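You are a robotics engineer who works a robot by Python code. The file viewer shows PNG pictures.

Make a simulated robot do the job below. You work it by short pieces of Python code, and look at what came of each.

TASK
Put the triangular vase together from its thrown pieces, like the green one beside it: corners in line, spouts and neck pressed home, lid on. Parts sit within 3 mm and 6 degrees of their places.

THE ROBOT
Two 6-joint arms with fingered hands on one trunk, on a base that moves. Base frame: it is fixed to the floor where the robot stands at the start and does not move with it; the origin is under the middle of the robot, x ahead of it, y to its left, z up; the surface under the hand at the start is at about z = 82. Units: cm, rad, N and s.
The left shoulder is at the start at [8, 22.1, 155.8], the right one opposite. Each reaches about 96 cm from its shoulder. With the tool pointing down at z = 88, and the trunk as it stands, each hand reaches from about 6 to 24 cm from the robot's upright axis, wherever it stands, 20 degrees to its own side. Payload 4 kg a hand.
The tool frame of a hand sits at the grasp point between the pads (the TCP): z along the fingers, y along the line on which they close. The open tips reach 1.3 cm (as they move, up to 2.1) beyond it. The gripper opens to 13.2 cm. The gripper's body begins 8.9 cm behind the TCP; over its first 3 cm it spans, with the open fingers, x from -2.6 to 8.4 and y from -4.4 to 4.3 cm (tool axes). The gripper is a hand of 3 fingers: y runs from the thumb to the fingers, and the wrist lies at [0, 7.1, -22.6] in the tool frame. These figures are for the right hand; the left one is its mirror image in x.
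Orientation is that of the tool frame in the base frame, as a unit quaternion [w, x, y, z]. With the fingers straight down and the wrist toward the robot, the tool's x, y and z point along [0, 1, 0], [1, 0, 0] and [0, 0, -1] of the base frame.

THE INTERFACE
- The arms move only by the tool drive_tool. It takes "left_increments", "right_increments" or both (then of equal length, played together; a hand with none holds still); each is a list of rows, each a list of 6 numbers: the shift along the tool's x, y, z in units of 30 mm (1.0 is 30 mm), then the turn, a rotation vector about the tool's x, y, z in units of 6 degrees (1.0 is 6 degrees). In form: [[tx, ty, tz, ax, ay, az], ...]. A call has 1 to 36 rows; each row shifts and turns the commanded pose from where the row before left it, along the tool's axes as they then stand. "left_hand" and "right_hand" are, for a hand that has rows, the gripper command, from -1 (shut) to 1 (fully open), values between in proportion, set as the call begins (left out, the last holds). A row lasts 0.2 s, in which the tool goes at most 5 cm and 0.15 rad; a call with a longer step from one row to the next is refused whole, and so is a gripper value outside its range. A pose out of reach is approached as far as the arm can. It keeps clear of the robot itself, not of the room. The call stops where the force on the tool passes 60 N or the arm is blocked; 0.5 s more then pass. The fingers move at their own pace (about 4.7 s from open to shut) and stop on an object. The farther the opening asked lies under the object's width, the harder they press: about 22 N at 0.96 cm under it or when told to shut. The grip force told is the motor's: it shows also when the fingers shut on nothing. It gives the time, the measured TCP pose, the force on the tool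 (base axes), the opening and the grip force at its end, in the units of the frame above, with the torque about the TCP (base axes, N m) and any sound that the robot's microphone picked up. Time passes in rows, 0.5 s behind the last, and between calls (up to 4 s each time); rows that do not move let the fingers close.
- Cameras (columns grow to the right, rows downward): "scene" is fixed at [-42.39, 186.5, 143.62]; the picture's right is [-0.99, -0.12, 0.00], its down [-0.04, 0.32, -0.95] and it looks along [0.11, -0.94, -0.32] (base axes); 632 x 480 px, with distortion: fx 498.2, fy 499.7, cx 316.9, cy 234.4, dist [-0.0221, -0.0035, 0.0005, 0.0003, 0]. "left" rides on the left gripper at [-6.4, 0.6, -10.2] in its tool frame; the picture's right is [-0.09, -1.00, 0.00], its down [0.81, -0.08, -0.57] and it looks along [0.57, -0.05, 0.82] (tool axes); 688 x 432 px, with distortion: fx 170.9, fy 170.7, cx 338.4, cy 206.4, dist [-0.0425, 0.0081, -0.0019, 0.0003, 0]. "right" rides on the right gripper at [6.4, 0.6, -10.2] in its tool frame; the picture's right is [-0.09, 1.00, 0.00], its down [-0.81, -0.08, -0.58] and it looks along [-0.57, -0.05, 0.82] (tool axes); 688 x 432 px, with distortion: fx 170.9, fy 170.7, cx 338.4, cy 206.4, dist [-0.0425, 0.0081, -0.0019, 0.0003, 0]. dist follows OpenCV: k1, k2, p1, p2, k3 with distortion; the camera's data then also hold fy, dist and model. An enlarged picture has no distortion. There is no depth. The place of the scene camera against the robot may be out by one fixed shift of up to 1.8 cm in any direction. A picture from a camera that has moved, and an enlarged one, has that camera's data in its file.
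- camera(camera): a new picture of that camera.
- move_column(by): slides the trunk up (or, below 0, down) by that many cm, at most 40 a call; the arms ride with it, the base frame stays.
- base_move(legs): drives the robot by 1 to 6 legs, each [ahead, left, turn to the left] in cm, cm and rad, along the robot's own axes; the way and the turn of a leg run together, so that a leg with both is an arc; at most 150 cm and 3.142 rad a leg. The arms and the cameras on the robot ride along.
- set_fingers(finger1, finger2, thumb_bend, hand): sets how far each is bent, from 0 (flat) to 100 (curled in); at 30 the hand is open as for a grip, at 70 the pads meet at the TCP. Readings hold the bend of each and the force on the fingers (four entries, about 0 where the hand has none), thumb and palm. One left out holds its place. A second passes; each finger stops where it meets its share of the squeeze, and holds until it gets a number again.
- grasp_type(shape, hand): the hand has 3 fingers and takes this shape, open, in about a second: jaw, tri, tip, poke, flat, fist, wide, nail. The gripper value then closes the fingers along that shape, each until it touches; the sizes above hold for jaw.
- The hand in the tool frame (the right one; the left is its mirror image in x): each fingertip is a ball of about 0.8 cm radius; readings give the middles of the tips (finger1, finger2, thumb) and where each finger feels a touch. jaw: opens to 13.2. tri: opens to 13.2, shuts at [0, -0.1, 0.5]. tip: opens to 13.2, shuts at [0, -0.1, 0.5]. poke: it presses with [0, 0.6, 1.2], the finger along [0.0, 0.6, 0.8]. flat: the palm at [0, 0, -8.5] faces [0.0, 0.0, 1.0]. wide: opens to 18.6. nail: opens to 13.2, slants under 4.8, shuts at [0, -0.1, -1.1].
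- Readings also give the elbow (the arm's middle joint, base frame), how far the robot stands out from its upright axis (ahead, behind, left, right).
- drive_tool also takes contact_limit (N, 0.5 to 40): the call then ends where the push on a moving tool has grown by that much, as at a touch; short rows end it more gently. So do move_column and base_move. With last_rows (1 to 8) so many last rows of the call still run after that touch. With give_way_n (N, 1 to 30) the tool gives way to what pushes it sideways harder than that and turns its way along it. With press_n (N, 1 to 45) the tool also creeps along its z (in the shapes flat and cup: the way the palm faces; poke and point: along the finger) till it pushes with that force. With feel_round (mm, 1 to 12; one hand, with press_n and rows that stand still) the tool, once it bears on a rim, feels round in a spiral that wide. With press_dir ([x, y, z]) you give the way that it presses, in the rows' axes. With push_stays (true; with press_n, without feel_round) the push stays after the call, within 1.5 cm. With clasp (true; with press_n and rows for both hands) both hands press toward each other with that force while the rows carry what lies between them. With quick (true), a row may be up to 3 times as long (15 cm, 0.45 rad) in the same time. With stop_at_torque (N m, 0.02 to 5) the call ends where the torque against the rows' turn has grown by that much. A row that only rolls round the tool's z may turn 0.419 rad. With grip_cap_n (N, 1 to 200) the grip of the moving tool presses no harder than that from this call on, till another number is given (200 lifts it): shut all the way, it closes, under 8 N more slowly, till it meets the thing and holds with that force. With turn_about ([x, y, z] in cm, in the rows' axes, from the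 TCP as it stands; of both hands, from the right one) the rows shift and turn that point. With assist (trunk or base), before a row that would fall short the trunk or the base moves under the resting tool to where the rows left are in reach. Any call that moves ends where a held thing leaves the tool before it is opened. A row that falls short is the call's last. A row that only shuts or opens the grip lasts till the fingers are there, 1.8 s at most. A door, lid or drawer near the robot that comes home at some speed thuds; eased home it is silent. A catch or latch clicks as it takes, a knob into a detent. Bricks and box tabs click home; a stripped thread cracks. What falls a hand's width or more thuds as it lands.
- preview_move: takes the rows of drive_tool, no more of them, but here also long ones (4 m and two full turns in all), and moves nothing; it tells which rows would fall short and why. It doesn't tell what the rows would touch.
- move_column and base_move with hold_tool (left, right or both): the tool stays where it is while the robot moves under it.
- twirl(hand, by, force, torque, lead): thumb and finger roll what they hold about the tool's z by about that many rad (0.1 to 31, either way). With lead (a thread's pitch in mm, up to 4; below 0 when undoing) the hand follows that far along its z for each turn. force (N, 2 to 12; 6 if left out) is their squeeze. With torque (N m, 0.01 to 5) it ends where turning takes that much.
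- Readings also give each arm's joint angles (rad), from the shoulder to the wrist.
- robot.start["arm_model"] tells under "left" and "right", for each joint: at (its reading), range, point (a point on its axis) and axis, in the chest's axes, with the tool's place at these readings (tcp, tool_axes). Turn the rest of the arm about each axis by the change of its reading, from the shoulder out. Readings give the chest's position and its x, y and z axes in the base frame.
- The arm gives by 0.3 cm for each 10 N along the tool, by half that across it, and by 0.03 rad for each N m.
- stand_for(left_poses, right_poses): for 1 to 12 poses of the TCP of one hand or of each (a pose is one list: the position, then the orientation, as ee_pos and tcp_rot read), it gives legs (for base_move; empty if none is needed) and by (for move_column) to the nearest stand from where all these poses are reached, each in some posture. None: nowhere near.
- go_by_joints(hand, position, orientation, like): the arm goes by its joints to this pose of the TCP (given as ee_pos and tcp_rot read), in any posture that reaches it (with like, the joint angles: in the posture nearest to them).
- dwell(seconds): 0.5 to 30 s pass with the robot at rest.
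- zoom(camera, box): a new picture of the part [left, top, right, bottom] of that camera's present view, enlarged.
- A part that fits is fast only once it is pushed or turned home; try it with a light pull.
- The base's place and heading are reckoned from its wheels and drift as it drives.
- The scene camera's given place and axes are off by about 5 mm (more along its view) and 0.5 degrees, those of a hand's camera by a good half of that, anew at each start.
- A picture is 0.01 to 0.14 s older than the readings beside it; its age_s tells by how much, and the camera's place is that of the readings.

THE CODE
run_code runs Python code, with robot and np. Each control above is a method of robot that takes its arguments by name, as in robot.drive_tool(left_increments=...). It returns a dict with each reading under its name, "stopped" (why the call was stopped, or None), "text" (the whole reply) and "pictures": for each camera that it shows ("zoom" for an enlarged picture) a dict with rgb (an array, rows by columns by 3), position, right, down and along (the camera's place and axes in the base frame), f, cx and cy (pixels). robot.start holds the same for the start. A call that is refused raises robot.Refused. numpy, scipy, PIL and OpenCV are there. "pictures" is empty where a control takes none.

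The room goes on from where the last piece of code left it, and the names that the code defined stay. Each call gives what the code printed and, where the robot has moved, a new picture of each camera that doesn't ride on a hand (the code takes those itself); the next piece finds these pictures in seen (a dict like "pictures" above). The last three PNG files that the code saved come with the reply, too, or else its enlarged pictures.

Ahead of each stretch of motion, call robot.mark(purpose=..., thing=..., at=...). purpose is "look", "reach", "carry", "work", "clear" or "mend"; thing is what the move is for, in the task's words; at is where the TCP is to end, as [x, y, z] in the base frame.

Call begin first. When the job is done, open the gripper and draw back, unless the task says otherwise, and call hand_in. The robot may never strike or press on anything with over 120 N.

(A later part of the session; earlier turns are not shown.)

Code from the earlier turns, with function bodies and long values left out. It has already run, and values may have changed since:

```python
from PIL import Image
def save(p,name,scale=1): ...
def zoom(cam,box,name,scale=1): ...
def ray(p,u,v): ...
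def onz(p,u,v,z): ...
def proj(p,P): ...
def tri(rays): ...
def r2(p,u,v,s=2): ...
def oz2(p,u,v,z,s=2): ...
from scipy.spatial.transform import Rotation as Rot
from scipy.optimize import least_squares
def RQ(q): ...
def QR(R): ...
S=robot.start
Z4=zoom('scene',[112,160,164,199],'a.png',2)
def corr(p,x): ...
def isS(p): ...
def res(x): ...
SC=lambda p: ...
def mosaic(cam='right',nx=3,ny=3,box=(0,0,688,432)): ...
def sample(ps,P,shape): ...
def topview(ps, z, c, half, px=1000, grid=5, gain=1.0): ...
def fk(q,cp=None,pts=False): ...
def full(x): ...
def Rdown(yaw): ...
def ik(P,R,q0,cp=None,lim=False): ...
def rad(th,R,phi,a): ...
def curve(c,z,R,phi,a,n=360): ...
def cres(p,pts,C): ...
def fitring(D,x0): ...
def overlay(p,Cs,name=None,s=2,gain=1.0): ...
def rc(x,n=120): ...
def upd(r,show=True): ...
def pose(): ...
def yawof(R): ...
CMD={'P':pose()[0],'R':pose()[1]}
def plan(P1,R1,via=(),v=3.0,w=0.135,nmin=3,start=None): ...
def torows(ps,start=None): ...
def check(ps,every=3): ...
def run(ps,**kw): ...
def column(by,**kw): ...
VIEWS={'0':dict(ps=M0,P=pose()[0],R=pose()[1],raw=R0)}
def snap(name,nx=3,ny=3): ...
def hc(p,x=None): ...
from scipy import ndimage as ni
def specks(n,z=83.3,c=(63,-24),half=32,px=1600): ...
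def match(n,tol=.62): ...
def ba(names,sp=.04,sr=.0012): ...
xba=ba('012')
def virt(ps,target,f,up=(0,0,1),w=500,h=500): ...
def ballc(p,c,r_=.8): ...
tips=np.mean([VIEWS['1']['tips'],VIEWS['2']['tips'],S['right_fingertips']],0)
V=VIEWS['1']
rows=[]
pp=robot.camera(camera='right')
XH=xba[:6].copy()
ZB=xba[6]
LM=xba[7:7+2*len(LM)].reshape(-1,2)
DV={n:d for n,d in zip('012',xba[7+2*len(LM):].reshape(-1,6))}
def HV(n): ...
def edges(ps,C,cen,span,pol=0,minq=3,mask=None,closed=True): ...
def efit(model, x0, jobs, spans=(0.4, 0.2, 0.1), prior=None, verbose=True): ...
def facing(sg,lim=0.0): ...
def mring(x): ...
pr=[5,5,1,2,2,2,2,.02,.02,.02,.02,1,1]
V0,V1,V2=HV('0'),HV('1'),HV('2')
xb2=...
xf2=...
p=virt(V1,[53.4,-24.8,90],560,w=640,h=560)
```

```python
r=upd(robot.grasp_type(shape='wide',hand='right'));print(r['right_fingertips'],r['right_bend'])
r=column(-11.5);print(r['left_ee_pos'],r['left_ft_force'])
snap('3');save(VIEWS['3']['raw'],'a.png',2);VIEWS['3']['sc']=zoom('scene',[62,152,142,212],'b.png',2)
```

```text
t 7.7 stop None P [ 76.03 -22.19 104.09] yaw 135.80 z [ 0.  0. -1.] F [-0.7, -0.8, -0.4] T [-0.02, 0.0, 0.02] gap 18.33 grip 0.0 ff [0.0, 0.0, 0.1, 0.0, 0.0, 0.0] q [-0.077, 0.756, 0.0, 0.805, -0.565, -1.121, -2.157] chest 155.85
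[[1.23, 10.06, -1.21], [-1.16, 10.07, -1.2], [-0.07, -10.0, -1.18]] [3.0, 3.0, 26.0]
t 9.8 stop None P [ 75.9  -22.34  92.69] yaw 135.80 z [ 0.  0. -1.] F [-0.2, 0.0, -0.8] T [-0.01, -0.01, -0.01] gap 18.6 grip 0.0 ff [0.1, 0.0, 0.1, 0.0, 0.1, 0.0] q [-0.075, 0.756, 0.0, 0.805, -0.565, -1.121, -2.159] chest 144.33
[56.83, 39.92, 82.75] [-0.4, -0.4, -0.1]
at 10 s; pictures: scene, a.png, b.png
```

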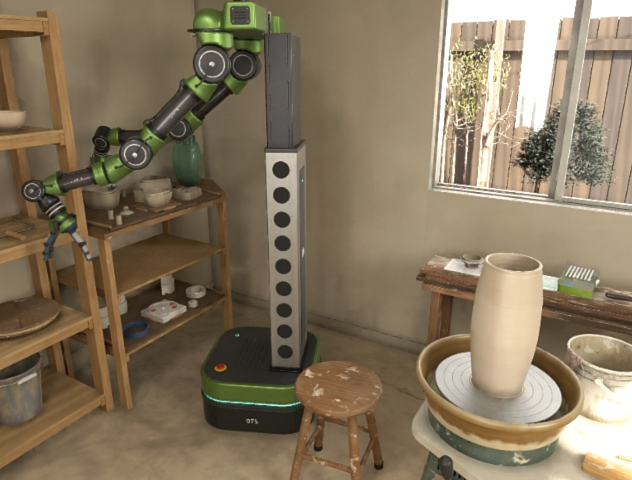

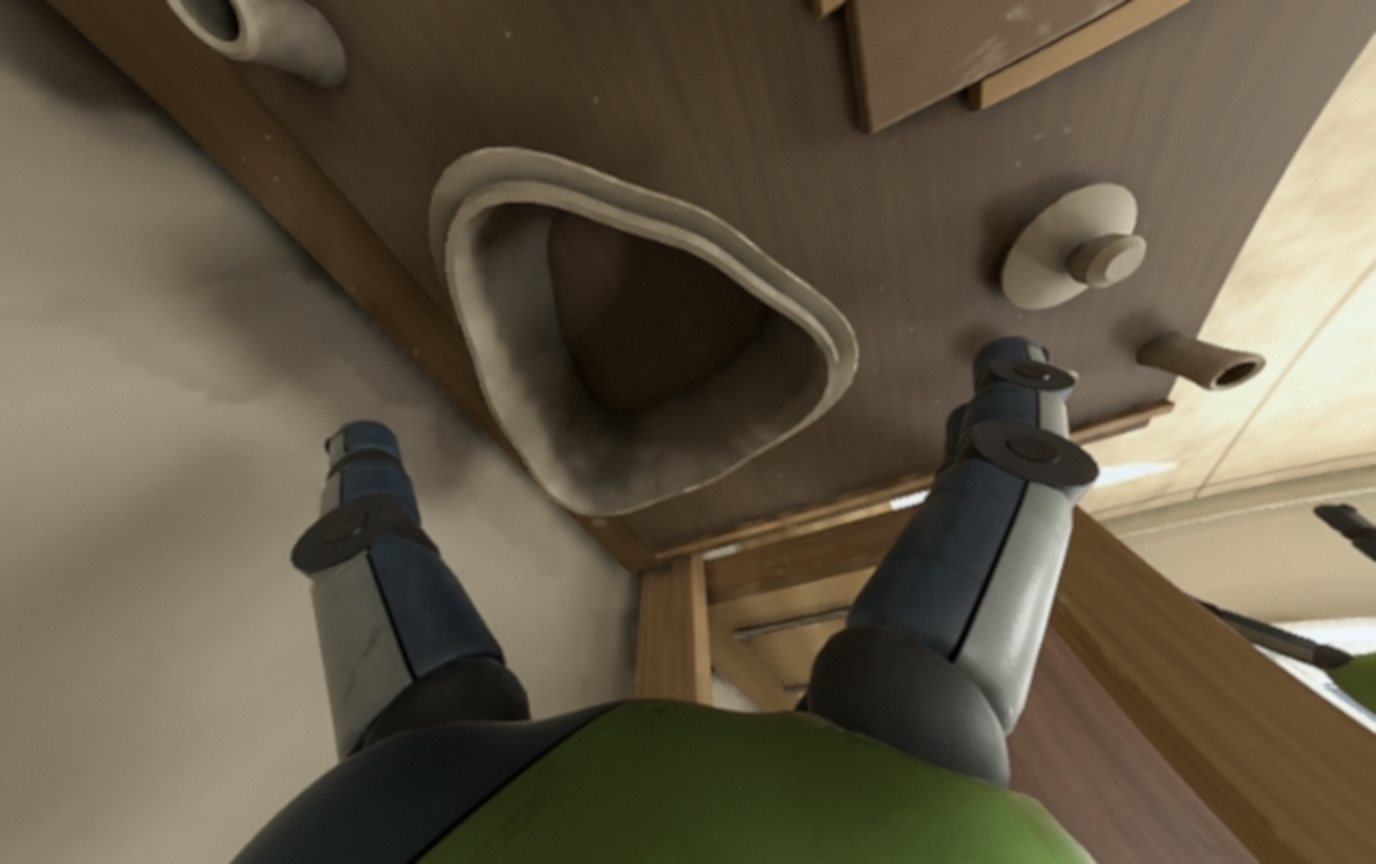

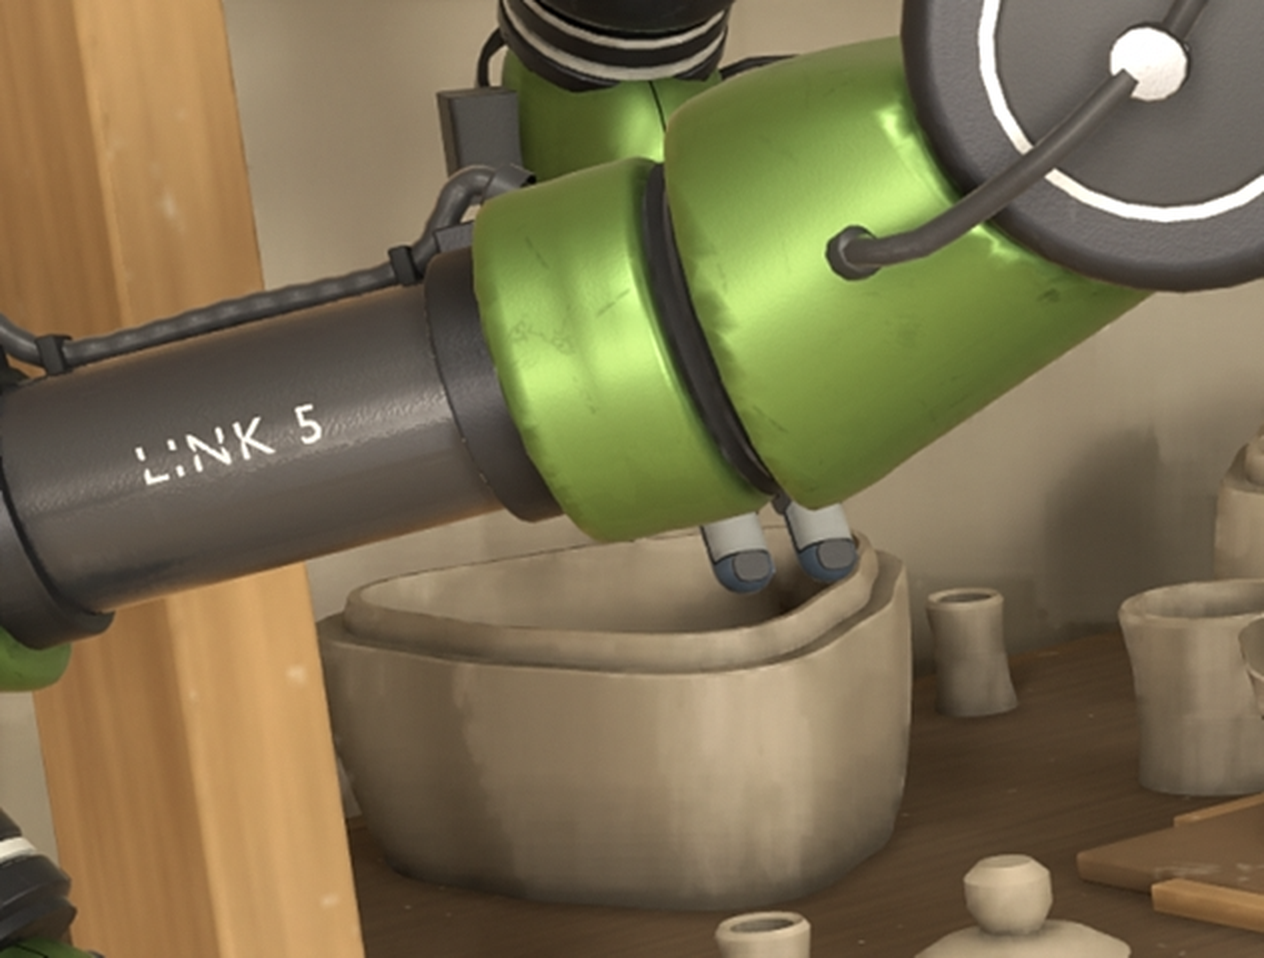

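```python
CMD['P']=CMD['P']+[-.2,-.17,.13]
def u2(a): a=np.radians(a);return np.array([np.cos(a),np.sin(a),0])
def hold(n=1): return [(CMD['P'].copy(),CMD['R'].copy())]*n
G=np.array([xb2[0],xb2[1],88.6])+1.05*u2(135.3)
robot.mark(purpose='reach',thing='belly ring of the vase',at=G.tolist())
run(plan(G,Rdown(135.3),via=[G+[0,0,3]],v=1.5))
r=run(hold(1),right_hand=0.5);print(r['text'])
snap('4');save(VIEWS['4']['raw'],'a.png',2);VIEWS['4']['sc']=zoom('scene',[72,166,132,211],'b.png',2)
```

```text
t 12.3 stop None P [ 76.68 -22.22  88.56] yaw 135.28 z [-0.003  0.001 -1.   ] F [0.2, 0.2, 0.2] T [0.03, -0.01, 0.03] gap 18.6 grip 0.0 ff [0.1, 0.1, 0.0, 0.0, 0.0, 0.0] q [-0.077, 0.866, 0.0, 0.476, -0.642, -0.948, -2.005] chest 144.32
   > right joints allow a turn about the tool's z of: [0.0, -0.698]
t 13.6 stop None P [ 76.86 -22.28  88.77] yaw 135.13 z [ 0.002 -0.004 -1.   ] F [1.8, -1.9, 1.8] T [-0.04, -0.08, -0.03] gap 15.85 grip 4.9 ff [3.2, 3.4, 0.0, 0.0, 8.6, 0.0] q [-0.077, 0.864, 0.0, 0.483, -0.646, -0.948, -2.004] chest 144.32
   > right_touch: [[0.95, 7.78, -1.74], [-0.98, 7.75, -1.73], [-0.13, -7.66, -1.58]]
   > right joints allow a turn about the tool's z of: [0.0, -0.698]
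time: 13.6
left_ee_pos: [56.82, 39.88, 82.73]
left_tcp_rot: [0.0, 0.707, 0.707, -0.001]
left_ft_force: [-0.5, 0.3, -0.2]
left_mean force: [0.11, -0.08, 0.0]
left_torque: [0.01, 0.0, -0.01]
left_finger_gap: 13.16
left_gripper_force: 0.1
left_shape: jaw
left_bend: [30.0, 30.0, 30.0]
left_finger forces: [0.1, 0.0, 0.0, 0.1, 0.0, 0.0]
left_fingertips: [[-1.26, 7.39, 0.48], [1.17, 7.34, 0.61], [0.02, -7.53, 0.4]]
left_joint angles: [0.309, 0.654, 0.0, 0.691, -0.218, -2.011, -0.335]
left_elbow: [32.74, 29.9, 117.02]
right_ee_pos: [76.86, -22.28, 88.77]
right_tcp_rot: [0.0, -0.384, 0.924, -0.002]
right_ft_force: [1.8, -1.9, 1.8]
right_mean force: [0.14, -0.51, 1.08]
right_torque: [-0.04, -0.08, -0.03]
right_finger_gap: 15.85
right_gripper_force: 4.9
right_shape: wide
right_bend: [18.0, 18.0, 31.0]
right_finger forces: [3.2, 3.4, 0.0, 0.0, 8.6, 0.0]
right_fingertips: [[1.2, 8.68, -0.33], [-1.19, 8.65, -0.3], [0.05, -8.96, -0.56]]
right_touch: [[0.95, 7.78, -1.74], [-0.98, 7.75, -1.73], [-0.13, -7.66, -1.58]]
right_joint angles: [-0.077, 0.864, 0.0, 0.483, -0.646, -0.948, -2.004]
right_elbow: [38.87, -19.99, 122.84]
right joints allow a turn about the tool's z of: [0.0, -0.698]
trunk travel left (down, up): [-69.6, 14.4]
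robot x, y, heading: [0.35, -0.07, -0.001]
stands out: [84.6, 29.0, 44.9, 30.1]
chest position: [0.51, -0.09, 144.32]
chest axes: [[1.0, -0.0001, -0.0034], [0.0001, 1.0, -0.0005], [0.0034, 0.0005, 1.0]]
at 14 s; pictures: scene, a.png, b.png
```

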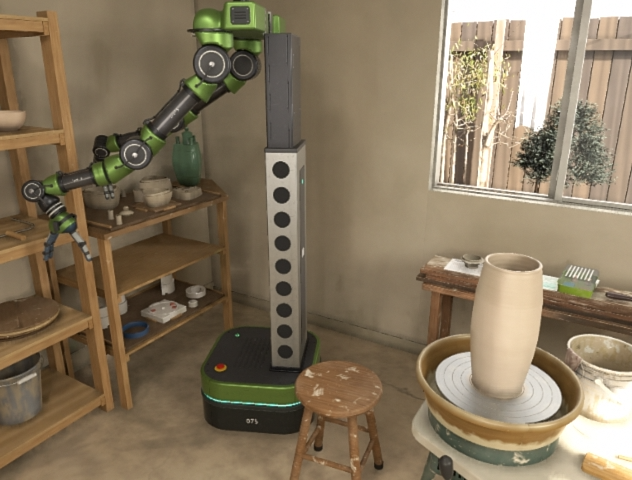

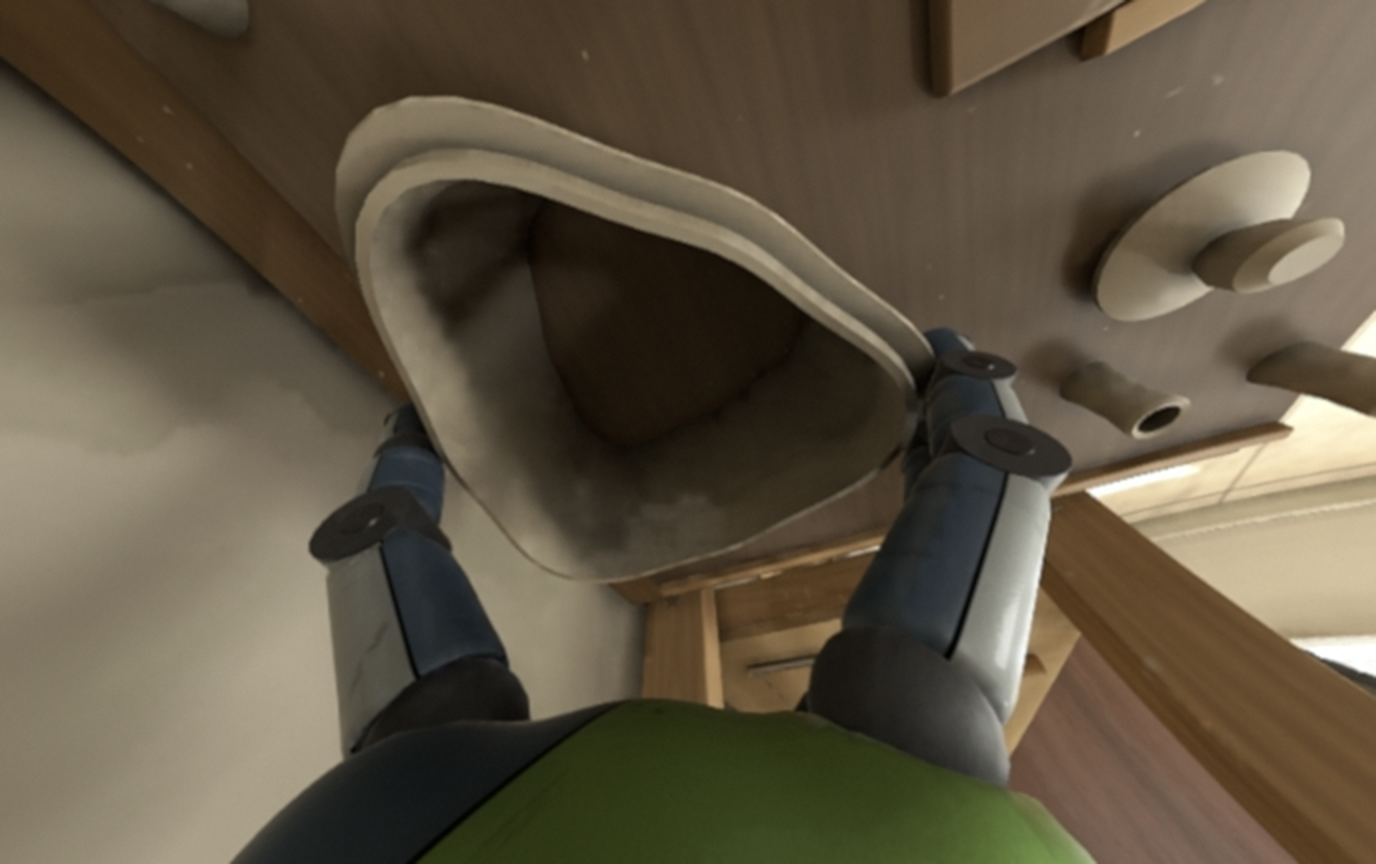

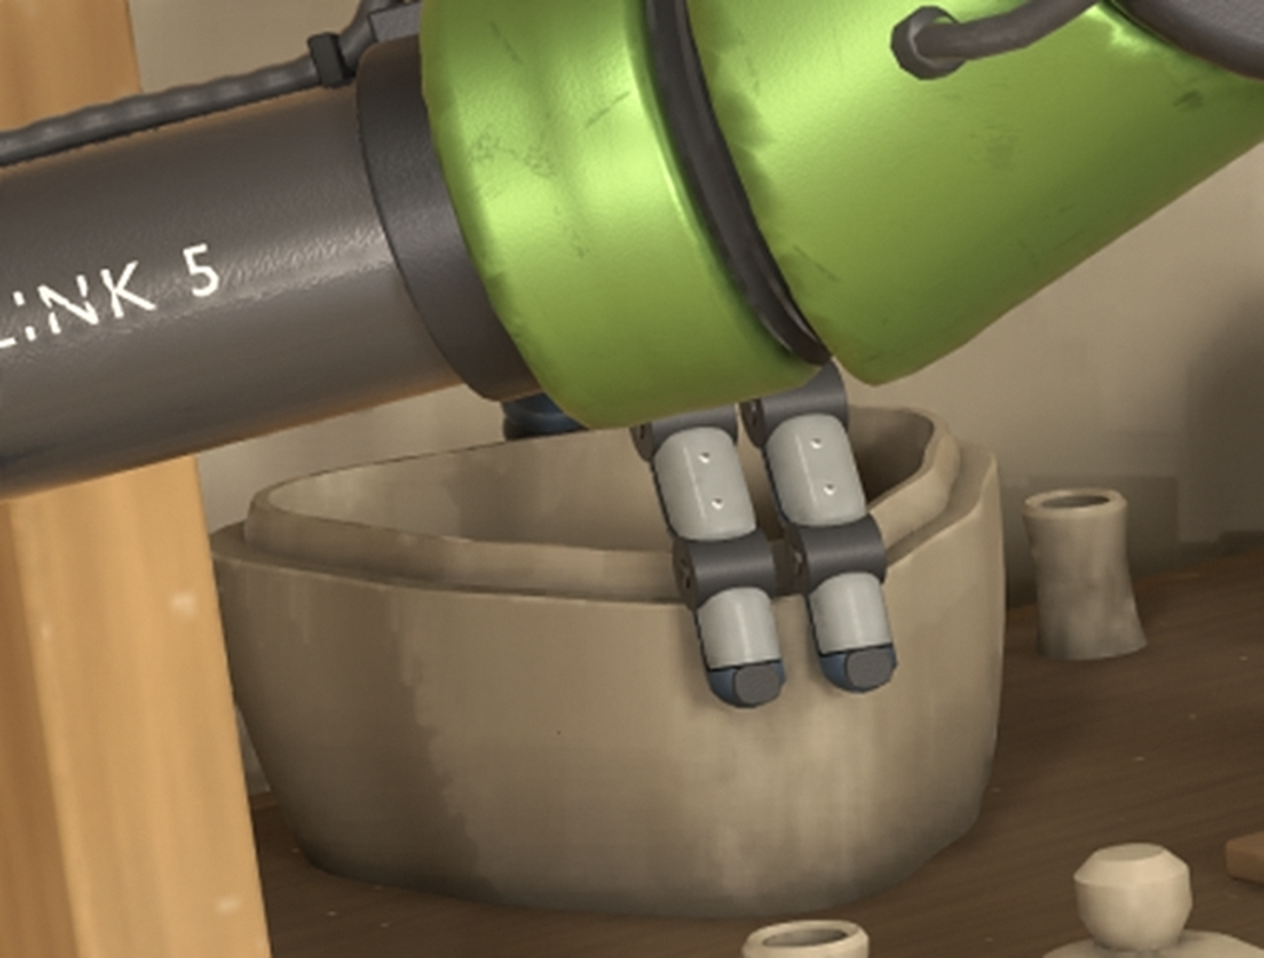

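```python
T=np.array([xf2[0],xf2[1],88.6+89.53-ZB])+1.05*u2(95.75)
robot.mark(purpose='carry',thing='belly ring of the vase',at=T.tolist())
r=run(hold(2)+plan(CMD['P']+[0,0,2.0],CMD['R'],v=.7));print(r['right_fingertips'])
snap('5')
SH=(.149,.039)
def rigid(curves,n=144):
    base={k:curve((0,0),z,R,0,SH if len(a)==0 else a[0],n) for k,(z,R,*a) in curves.items()}
    def m(x):
        R=Rot.from_rotvec([x[4],x[5],0]).as_matrix()@Rot.from_rotvec([0,0,x[3]]).as_matrix()
        return {k:C@R.T+x[:3] for k,C in base.items()}
    return m
def RX(x): return Rot.from_rotvec([x[4],x[5],0]).as_matrix()@Rot.from_rotvec([0,0,x[3]]).as_matrix()
mbel=rigid({'in':(xb2[3]-ZB,xb2[4]),'ledge':(xb2[5]-ZB,xb2[6]),'bot':(0,xb2[11])})
def jb(V): return [(V,'in',1,facing(1,-.15)),(V,'ledge',-1,facing(1,-.4)),(V,'bot',0)]
PR=[2,2,2,.3,.2,.2]
x3=efit(mbel,[xb2[0],xb2[1],ZB,xb2[2],0,0],jb(HV('3')),prior=PR)
x4=efit(mbel,x3,jb(HV('4')),prior=PR)
x5=efit(mbel,x4+[0,0,2,0,0,0],jb(HV('5')),prior=PR)
_=overlay(HV('5')[-1],list(mbel(x5).values()),'a.png',gain=1.3)
```

```text
t 15.8 stop None P [ 76.5  -22.08  91.05] yaw 135.39 z [ 0.007 -0.006 -1.   ] F [-2.0, 1.1, 3.1] T [-0.25, -0.26, -0.02] gap 15.27 grip 12.8 ff [3.9, 4.7, 0.0, 0.0, 7.4, 0.0] q [-0.079, 0.806, 0.0, 0.656, -0.606, -1.042, -2.082] chest 144.29
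   > right_touch: [[0.84, 7.41, -0.26], [-0.91, 7.47, -0.2], [-0.04, -7.71, 0.27]]
   > right joints allow a turn about the tool's z of: [0.175, -0.698]
[[1.2, 8.04, 0.16], [-1.17, 8.06, 0.12], [-0.04, -8.06, 0.0]]
x [ 77.393 -22.883  83.259   2.364  -0.001   0.   ]
   [('in', 37, 0.002), ('ledge', 61, 0.009), ('bot', 120, 0.013)]
x [ 77.501 -22.834  83.137   2.361  -0.001  -0.001]
   [('in', 30, 0.008), ('ledge', 40, 0.008), ('bot', 88, 0.008)]
x [ 77.72  -22.847  84.1     2.372   0.029  -0.023]
   [('in', 30, 0.003), ('ledge', 37, 0.006), ('bot', 33, 0.026)]
at 16 s; pictures: scene, a.png
```

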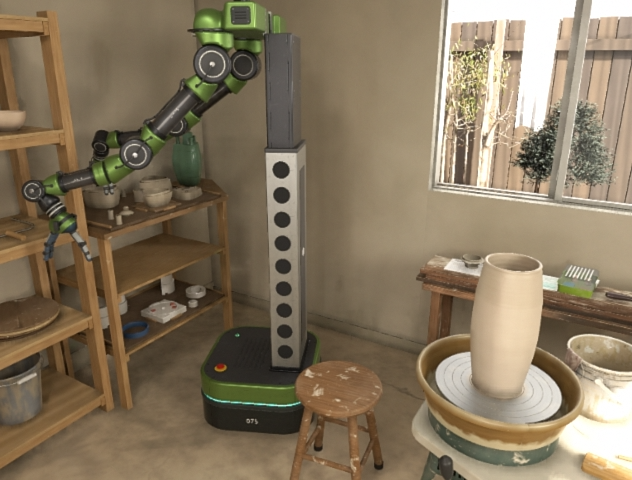

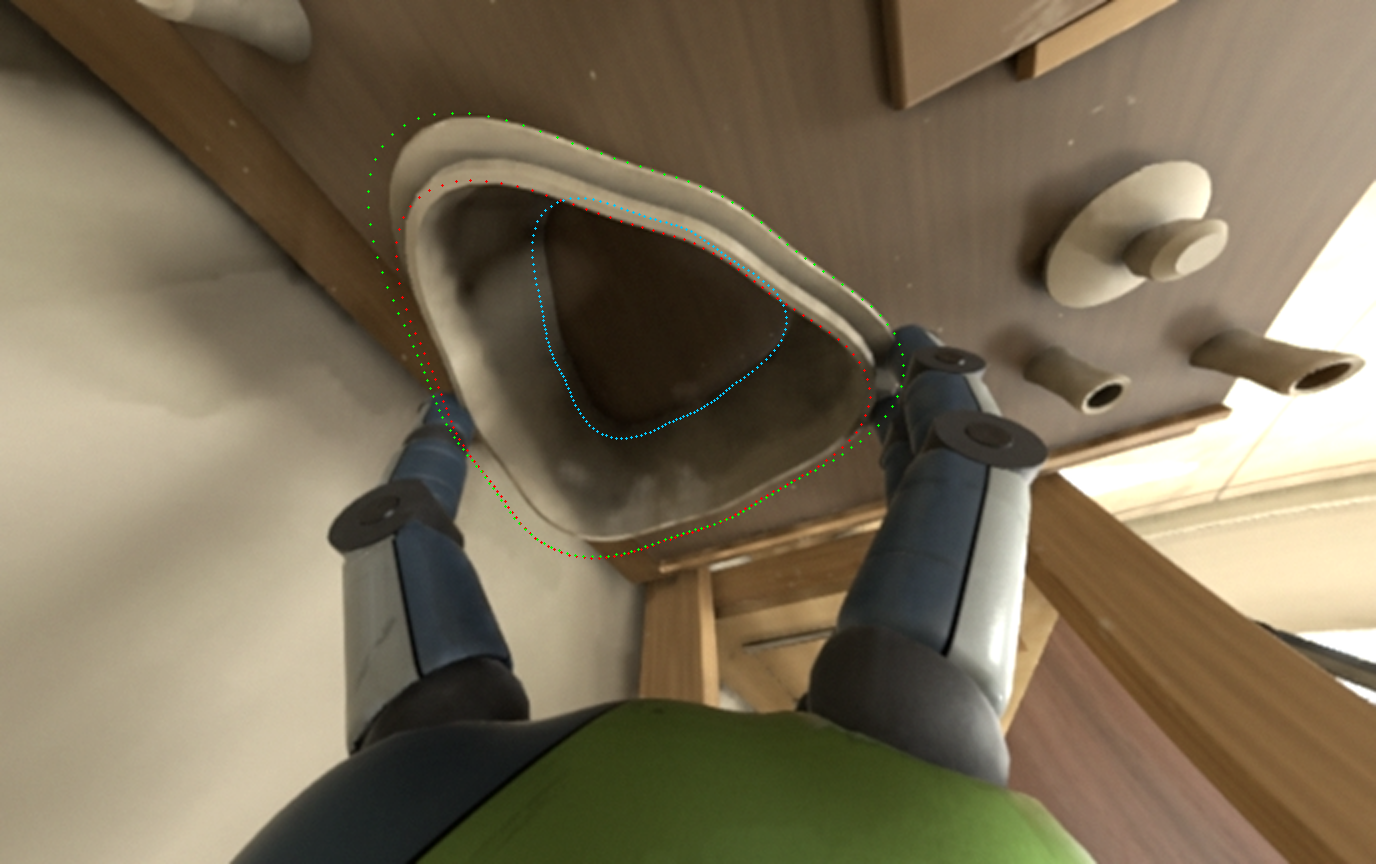

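```python
mbel=rigid({'in':(xb2[3]-ZB,xb2[4]),'ledge':(xb2[5]-ZB,xb2[6]),'bot':(0,xb2[11]),'out':(xb2[3]-ZB,xb2[4]+.26)})
def jb(V): return [(V,'in',1,facing(1,-.15)),(V,'ledge',-1,facing(1,-.55)),(V,'bot',0),(V,'out',0,facing(-1,.72))]
for dz in (0,.4):
    x5=efit(mbel,x4+[0,0,dz,0,0,0],jb(HV('5')),prior=PR,spans=(.7,.5,.3,.2,.1))
_=overlay(HV('5')[-1],list(mbel(x5).values()),'a.png',gain=1.3)
_=zoom('scene',[72,166,132,211],'b.png',2)
_=zoom('right',[150,170,300,280],'c.png',2)
```

```text
x [ 77.23  -22.734  83.414   2.37    0.029   0.04 ]
   [('in', 34, 0.009), ('ledge', 73, 0.012), ('bot', 114, 0.007), ('out', 36, 0.004)]
x [ 77.23  -22.735  83.414   2.37    0.029   0.04 ]
   [('in', 34, 0.009), ('ledge', 73, 0.012), ('bot', 113, 0.007), ('out', 36, 0.004)]
at 16 s; pictures: a.png, b.png, c.png
```

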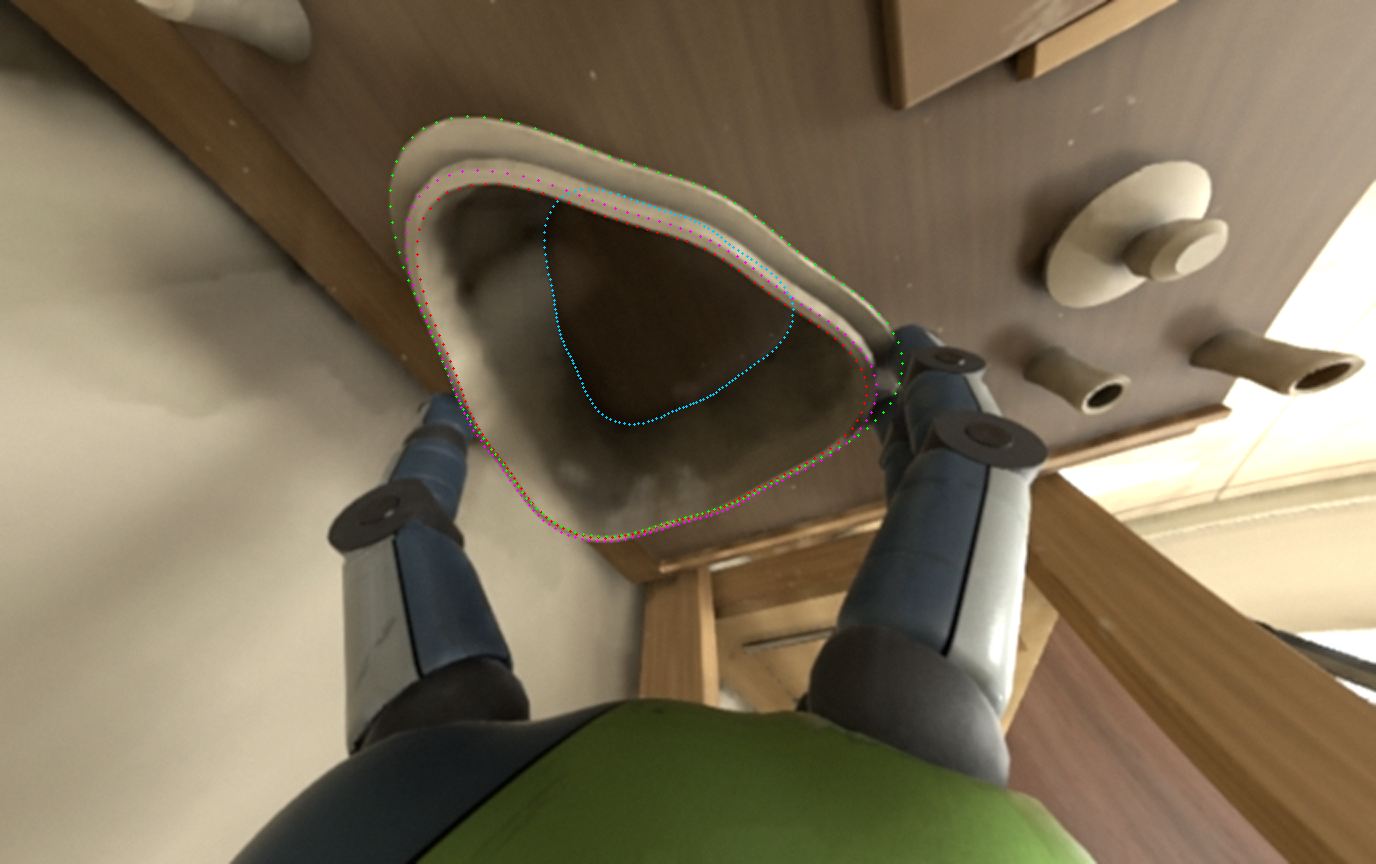

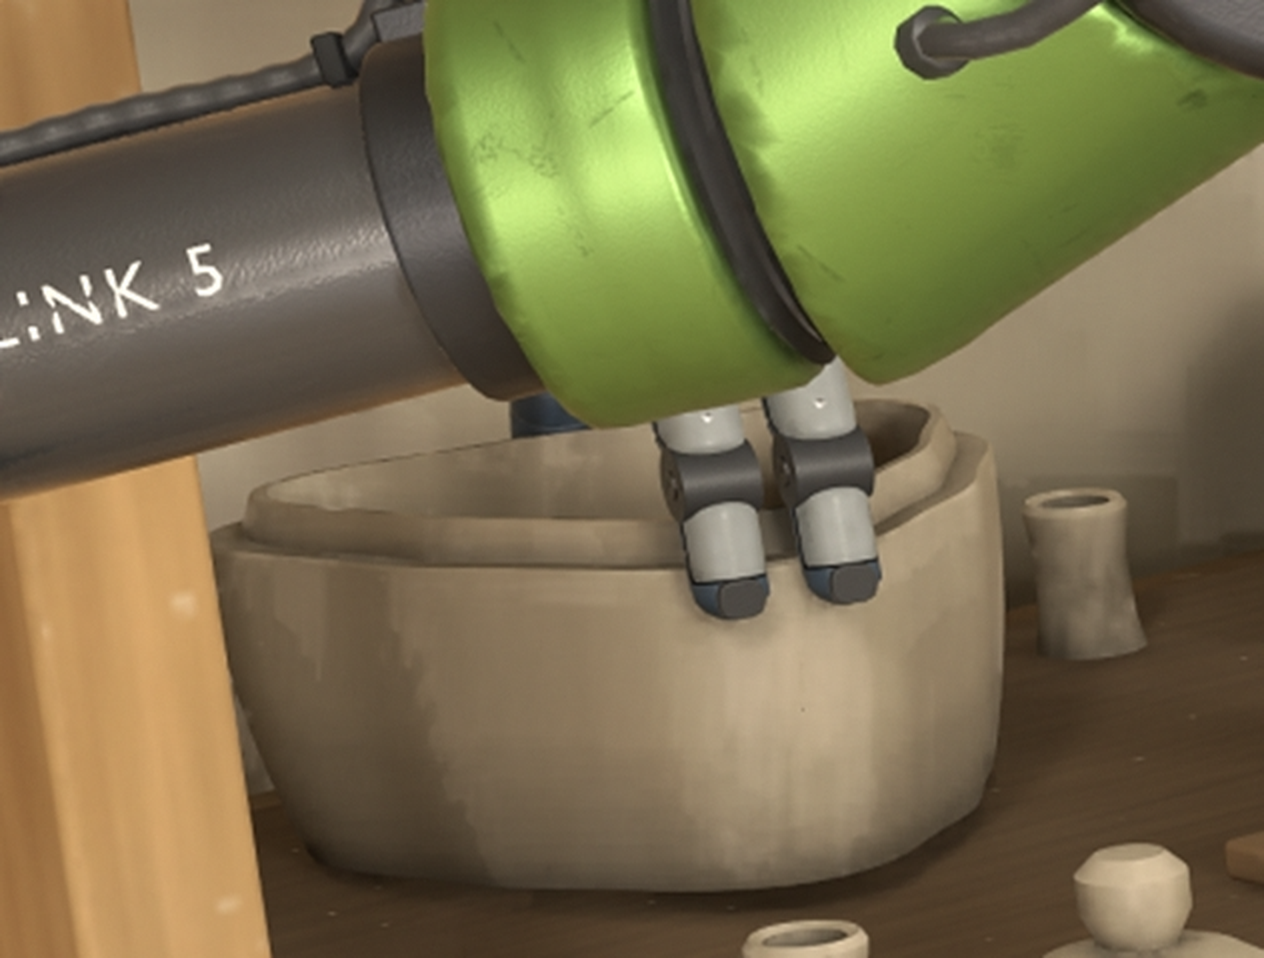

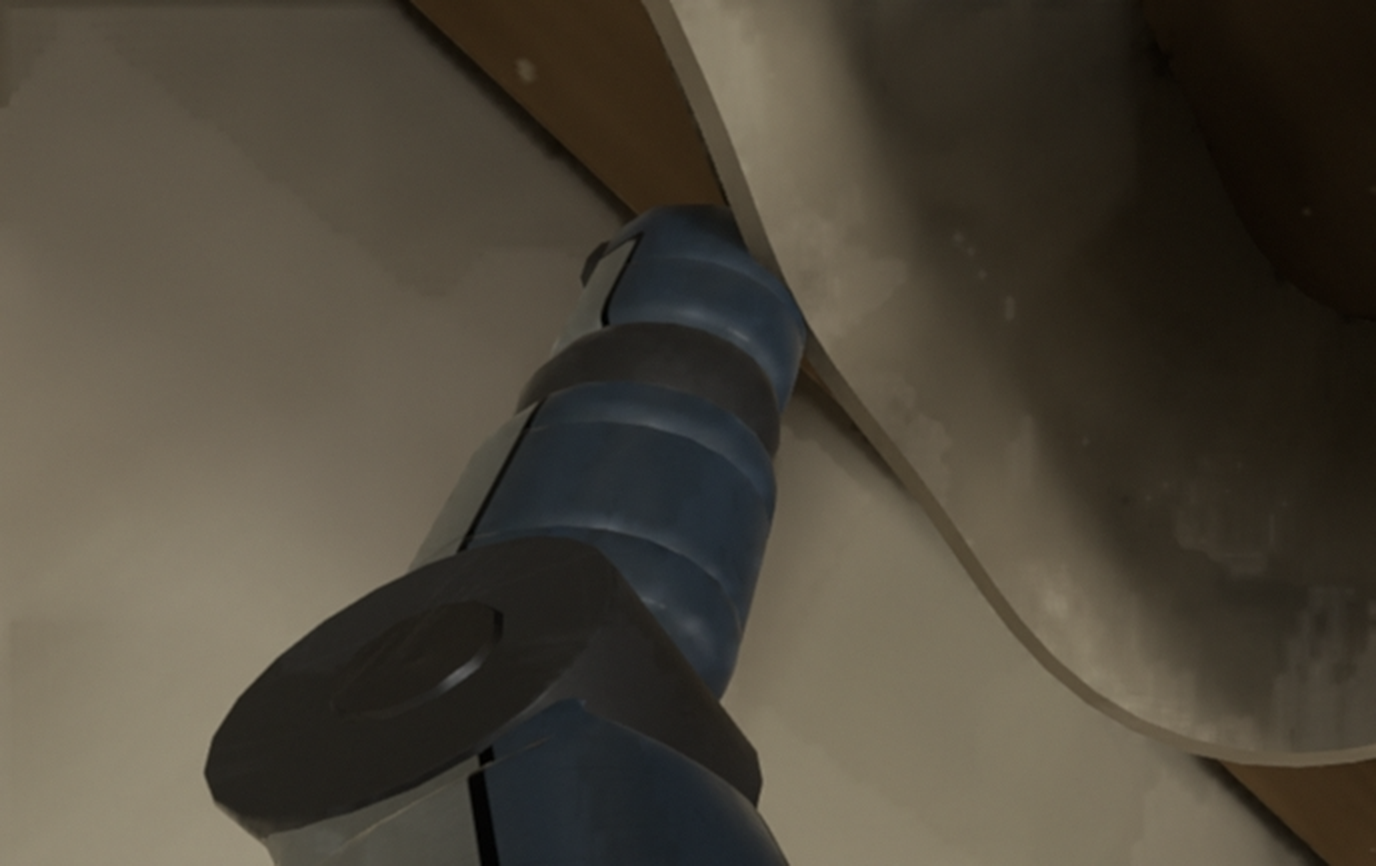

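```python
robot.mark(purpose='mend',thing='belly ring of the vase',at=[76.9,-22.3,94.2])
run(plan(CMD['P']+[0,0,-.5],CMD['R'],v=.3),right_hand=0.85)
run(plan([76.9,-22.3,94.2],CMD['R'],v=1.8))
r=run(hold(1),right_hand=-0.15);print(r['right_fingertips'],r['right_bend'])
snap('6');save(VIEWS['6']['raw'],'a.png',2)
x6=efit(mbel,x4,jb(HV('6')),prior=PR,spans=(.5,.3,.2,.1))
F6=zoom('right',[200,140,500,350],'b.png',2)
def onplane(o,d,P,n): return o+d*((P-o)@n)/(d@n)
P0,Rr=VIEWS['0']['P'],VIEWS['0']['R']
for n,(u,v,x) in {'fMCP':(372,100,1.2),'fPIP':(228,330,2.2),'fDIP':(192,499,2.1),'ftip':(214,609,1.2),'tMCP':(718,100,0),'tPIP':(863,335,1.1),'tDIP':(960,500,0),'ttip':(1001,612,0),'tnail':(1048,615,0)}.items():
    o,d=r2(SC(Z4),u,v);print(n,Rr.T@(onplane(o,d,P0+Rr[:,0]*x,Rr[:,0])-P0))
```

```text
t 18.6 stop None P [ 76.49 -22.19  90.2 ] yaw 135.28 z [ 0.001  0.003 -1.   ] F [-0.6, -0.9, 0.4] T [0.03, 0.02, -0.04] gap 17.05 grip 0.0 ff [0.0, 0.1, 0.0, 0.0, 0.0, 0.0] q [-0.075, 0.82, 0.0, 0.613, -0.604, -1.021, -2.068] chest 144.25
   > right joints allow a turn about the tool's z of: [0.175, -0.698]
t 19.8 stop None P [ 76.77 -22.19  94.15] yaw 135.28 z [ 0.001  0.003 -1.   ] F [-0.1, 0.0, 0.3] T [0.01, 0.0, 0.02] gap 17.05 grip 0.1 ff [0.0, 0.1, 0.0, 0.0, 0.0, 0.1] q [-0.075, 0.792, 0.0, 0.784, -0.562, -1.138, -2.157] chest 144.25
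   > right joints allow a turn about the tool's z of: [0.349, -0.524]
t 21.7 stop None P [ 76.77 -22.18  94.17] yaw 135.28 z [-0.001  0.002 -1.   ] F [-1.1, -0.3, 0.4] T [0.04, -0.01, -0.01] gap 7.84 grip 0.1 ff [0.1, 0.0, 0.0, 0.0, 0.0, 0.0] q [-0.075, 0.792, 0.0, 0.784, -0.56, -1.14, -2.159] chest 144.25
   > right joints allow a turn about the tool's z of: [0.349, -0.524]
[[1.14, 4.81, 0.62], [-1.21, 4.85, 0.49], [-0.01, -4.69, 0.44]] [46.0, 46.0, 47.0]
x [ 77.268 -22.812  83.139   2.368  -0.002   0.002]
   [('in', 34, 0.007), ('ledge', 83, 0.007), ('bot', 117, 0.008), ('out', 13, 0.01)]
fMCP [ 1.2    3.089 -9.149]
fPIP [ 2.2    5.859 -5.   ]
fDIP [ 2.1    7.002 -1.786]
ftip [1.2   7.312 0.496]
tMCP [-0.    -2.972 -9.098]
tPIP [ 1.1   -5.823 -5.027]
tDIP [ 0.    -6.859 -1.745]
ttip [ 0.    -7.44   0.353]
tnail [ 0.    -8.347  0.381]
at 22 s; pictures: scene, a.png, b.png
```

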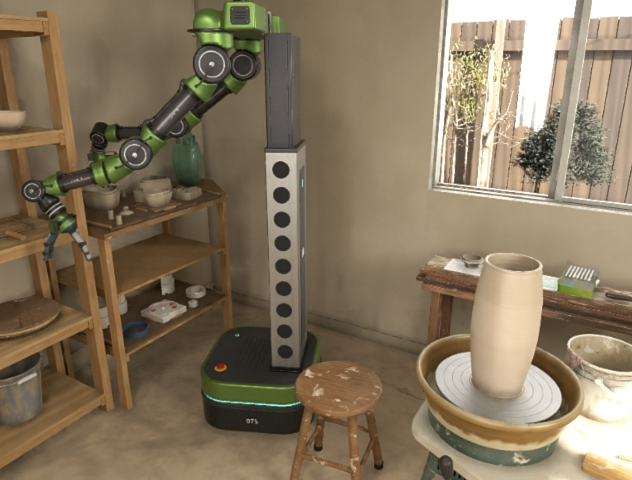

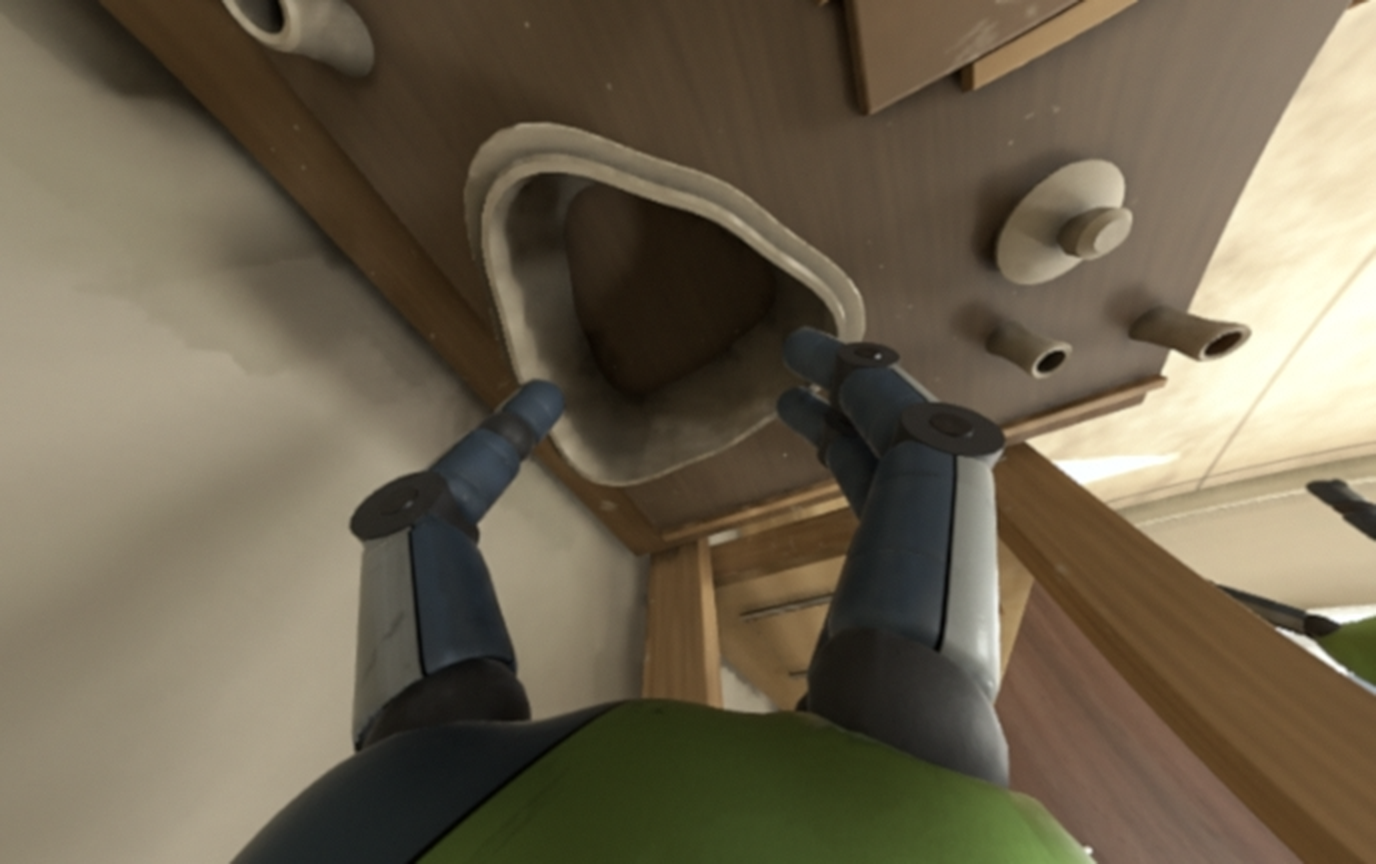

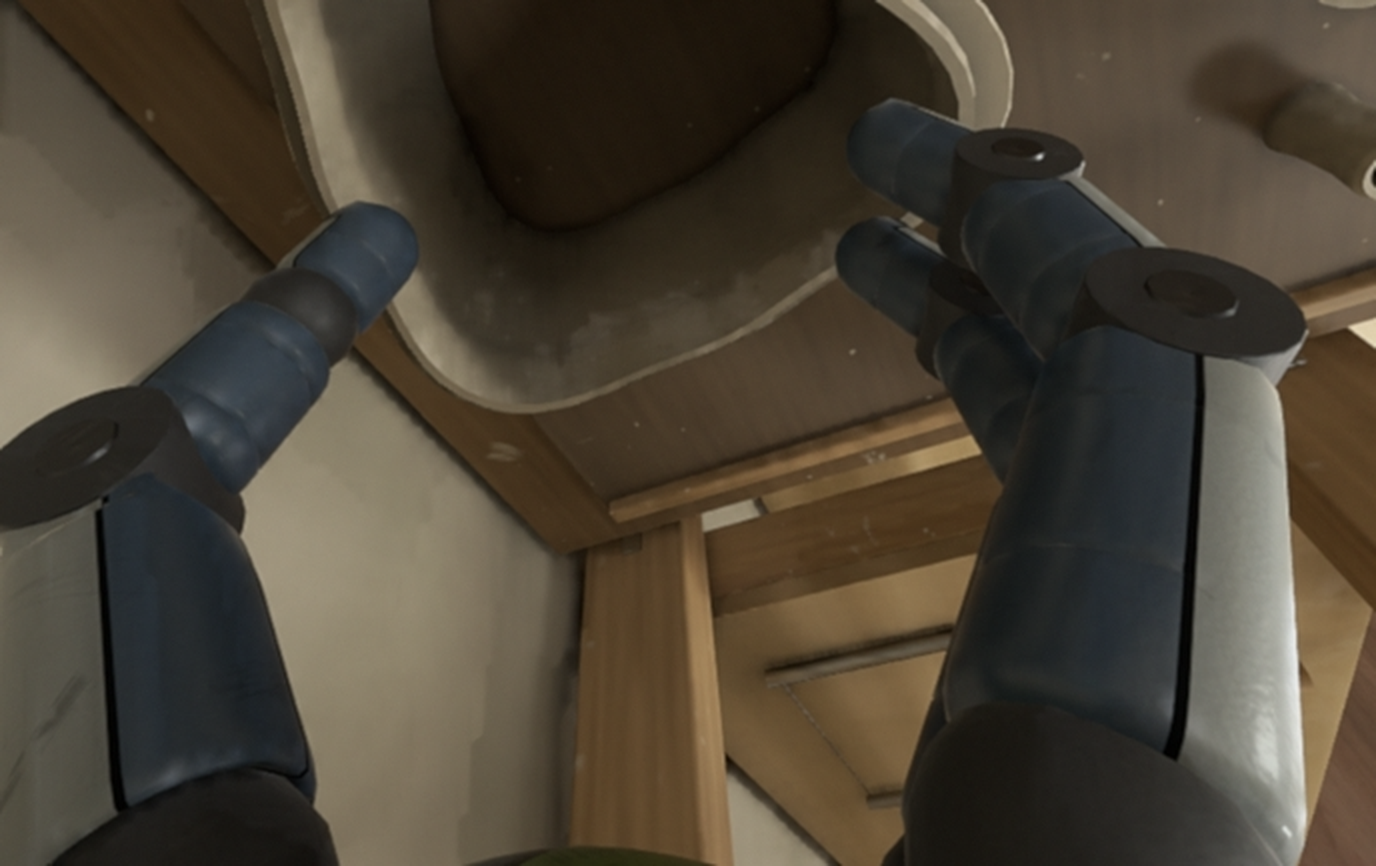

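```python
from scipy.spatial import cKDTree
def fingerj(gap,thumb=False,tz=.5):
    Ls=[5.,5.7] if thumb else [5.,3.4,2.3]
    def J(x):
        an=[x[0],x[0]-x[1],x[0]-1.7*x[1]];p=[np.array([3.,-9.1])]
        for L,a in zip(Ls,an): p.append(p[-1]+L*np.array([np.sin(a),np.cos(a)]))
        return np.array(p)
    s=least_squares(lambda x:J(x)[-1]-[gap/2+.82,tz],[.6,.6]);return J(s.x)
def handpts(gap):
    P=[];Rr=[];lab=[]
    for x,sg,th in ((1.2,1,0),(-1.2,1,0),(0,-1,1)):
        J=fingerj(gap,th,.42 if th else .5);s=np.r_[0,np.cumsum(np.linalg.norm(np.diff(J,axis=0),axis=1))];t=np.linspace(0,s[-1],40)
        P.append(np.c_[np.full(40,x),sg*np.interp(t,s,J[:,0]),np.interp(t,s,J[:,1])]);Rr.append(np.linspace(1.1,.85 if th else .8,40))
    return np.array(P),np.array(Rr)
def Rt(yaw,tilt): return Rdown(yaw)@Rot.from_rotvec([np.radians(tilt),0,0]).as_matrix()   # tilt>0: wrist leans to the fingers' side
def ringcloud(prof,x):
    prof=np.array(prof);s=np.r_[0,np.cumsum(np.linalg.norm(np.diff(prof,axis=0),axis=1))];t=np.arange(0,s[-1],.12)
    C=np.vstack([curve((0,0),np.interp(a,s,prof[:,1]),np.interp(a,s,prof[:,0]),0,SH,240) for a in t]);return C@RX(x).T+x[:3]
zs=np.linspace(0,7.14,12);Ro=7.8-1.08*((7.14-zs)/7.14)**1.6
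profB=list(zip(Ro,zs))+[(6.95,7.14),(6.95,7.7),(6.75,8.2),(6.49,8.2),(6.49,6.9)]+list(zip(Ro[:-2]-.67,zs[:-2]))[::-1]
def clear(tree,P,R,gap):
    H,Rr=handpts(gap);d=tree.query(H.reshape(-1,3)@R.T+P)[0].reshape(3,-1)-Rr;return d
xB=np.array([77.3,-22.83,ZB,2.368,0,0]);tB=cKDTree(ringcloud(profB,xB));aB=np.degrees(xB[3])
print(fingerj(.66,1),fingerj(.66),fingerj(7.84,1),fingerj(7.84),Rt(135,23))
for tl in (18,21,24,27):
    G=np.r_[xB[:2],88.07]+8.66*u2(aB);d=clear(tB,G,Rt(aB,tl),.66);print(tl,d[:,-1],d[2,:-6].min())
ps=plan(G,Rt(aB,23),via=[G+[0,0,9]],v=2.5);check(ps)
for i,(P,R) in enumerate(ps): print(P,clear(tB,P,R,7.8).min(1),clear(tB,P,R,4.5).min(1))
Tt=np.r_[xf2[:2],88.07+6.35+2.5]+8.66*u2(95.75);check(plan(Tt,Rt(95.75,23),start=ps[-1]),20)
```

```text
[[ 3.    -9.1  ]
 [ 4.277 -4.266]
 [ 1.15   0.5  ]] [[ 3.    -9.1  ]
 [ 4.109 -4.225]
 [ 2.824 -1.077]
 [ 1.15   0.5  ]] [[ 3.    -9.1  ]
 [ 5.957 -5.068]
 [ 4.74   0.5  ]] [[ 3.    -9.1  ]
 [ 5.815 -4.968]
 [ 5.746 -1.568]
 [ 4.74   0.5  ]] [[-0.707 -0.651  0.276]
 [-0.707  0.651 -0.276]
 [ 0.    -0.391 -0.921]]
18 [ 0.063  0.063 -0.035] -0.03728542811810953
21 [ 0.028  0.028 -0.024] -0.15552780853585435
24 [-0.008 -0.008 -0.019] -0.2720132862375646
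27 [-0.046 -0.046 -0.015] -0.3851082482300353
0 [ 76.7 -22.1  94.3] 135 [-0.08  0.8   0.77 -0.58 -1.13 -2.14] 0.0 OK
3 [ 73.1 -18.7  94.6] 135 [-0.19  0.59  1.1  -0.73 -1.21 -2.08] 0.0 OK
6 [ 71.1 -16.8  89.5] 136 [-0.28  0.49  1.06 -1.01 -1.12 -1.82] 0.0 OK
8 [ 71.1 -16.8  88.1] 136 [-0.3   0.48  1.   -1.08 -1.09 -1.73] 0.0 OK
[ 76.656 -22.068  94.317] [2.008 1.924 2.462] [2.645 2.521 3.659]
[ 75.913 -21.36   94.617] [1.828 1.798 3.481] [2.408 2.326 4.727]
[ 74.64  -20.147  94.888] [1.827 1.841 5.161] [1.978 1.962 5.475]
[ 73.123 -18.702  94.559] [2.403 2.416 5.333] [1.62  1.631 4.377]
[ 71.949 -17.583  93.211] [2.336 2.341 3.932] [1.348 1.354 2.927]
[ 71.347 -17.01   91.253] [2.774 2.775 2.795] [1.212 1.212 1.622]
[ 71.145 -16.818  89.494] [3.158 3.158 2.405] [1.58 1.58 1.28]
[ 71.107 -16.781  88.426] [3.335 3.334 2.209] [1.755 1.755 1.222]
[ 71.105 -16.779  88.07 ] [3.388 3.388 2.142] [1.809 1.809 1.203]
0 [ 70.7 -16.8  88.3] 135 [-0.3   0.48  1.02 -1.08 -1.11 -1.73] 0.0 OK
9 [ 52.5 -16.2  96.9] 96 [-0.46  0.28  1.57 -1.17 -2.01 -1.67] 0.0 --
at 22 s; pictures: none, as the robot has not moved
```

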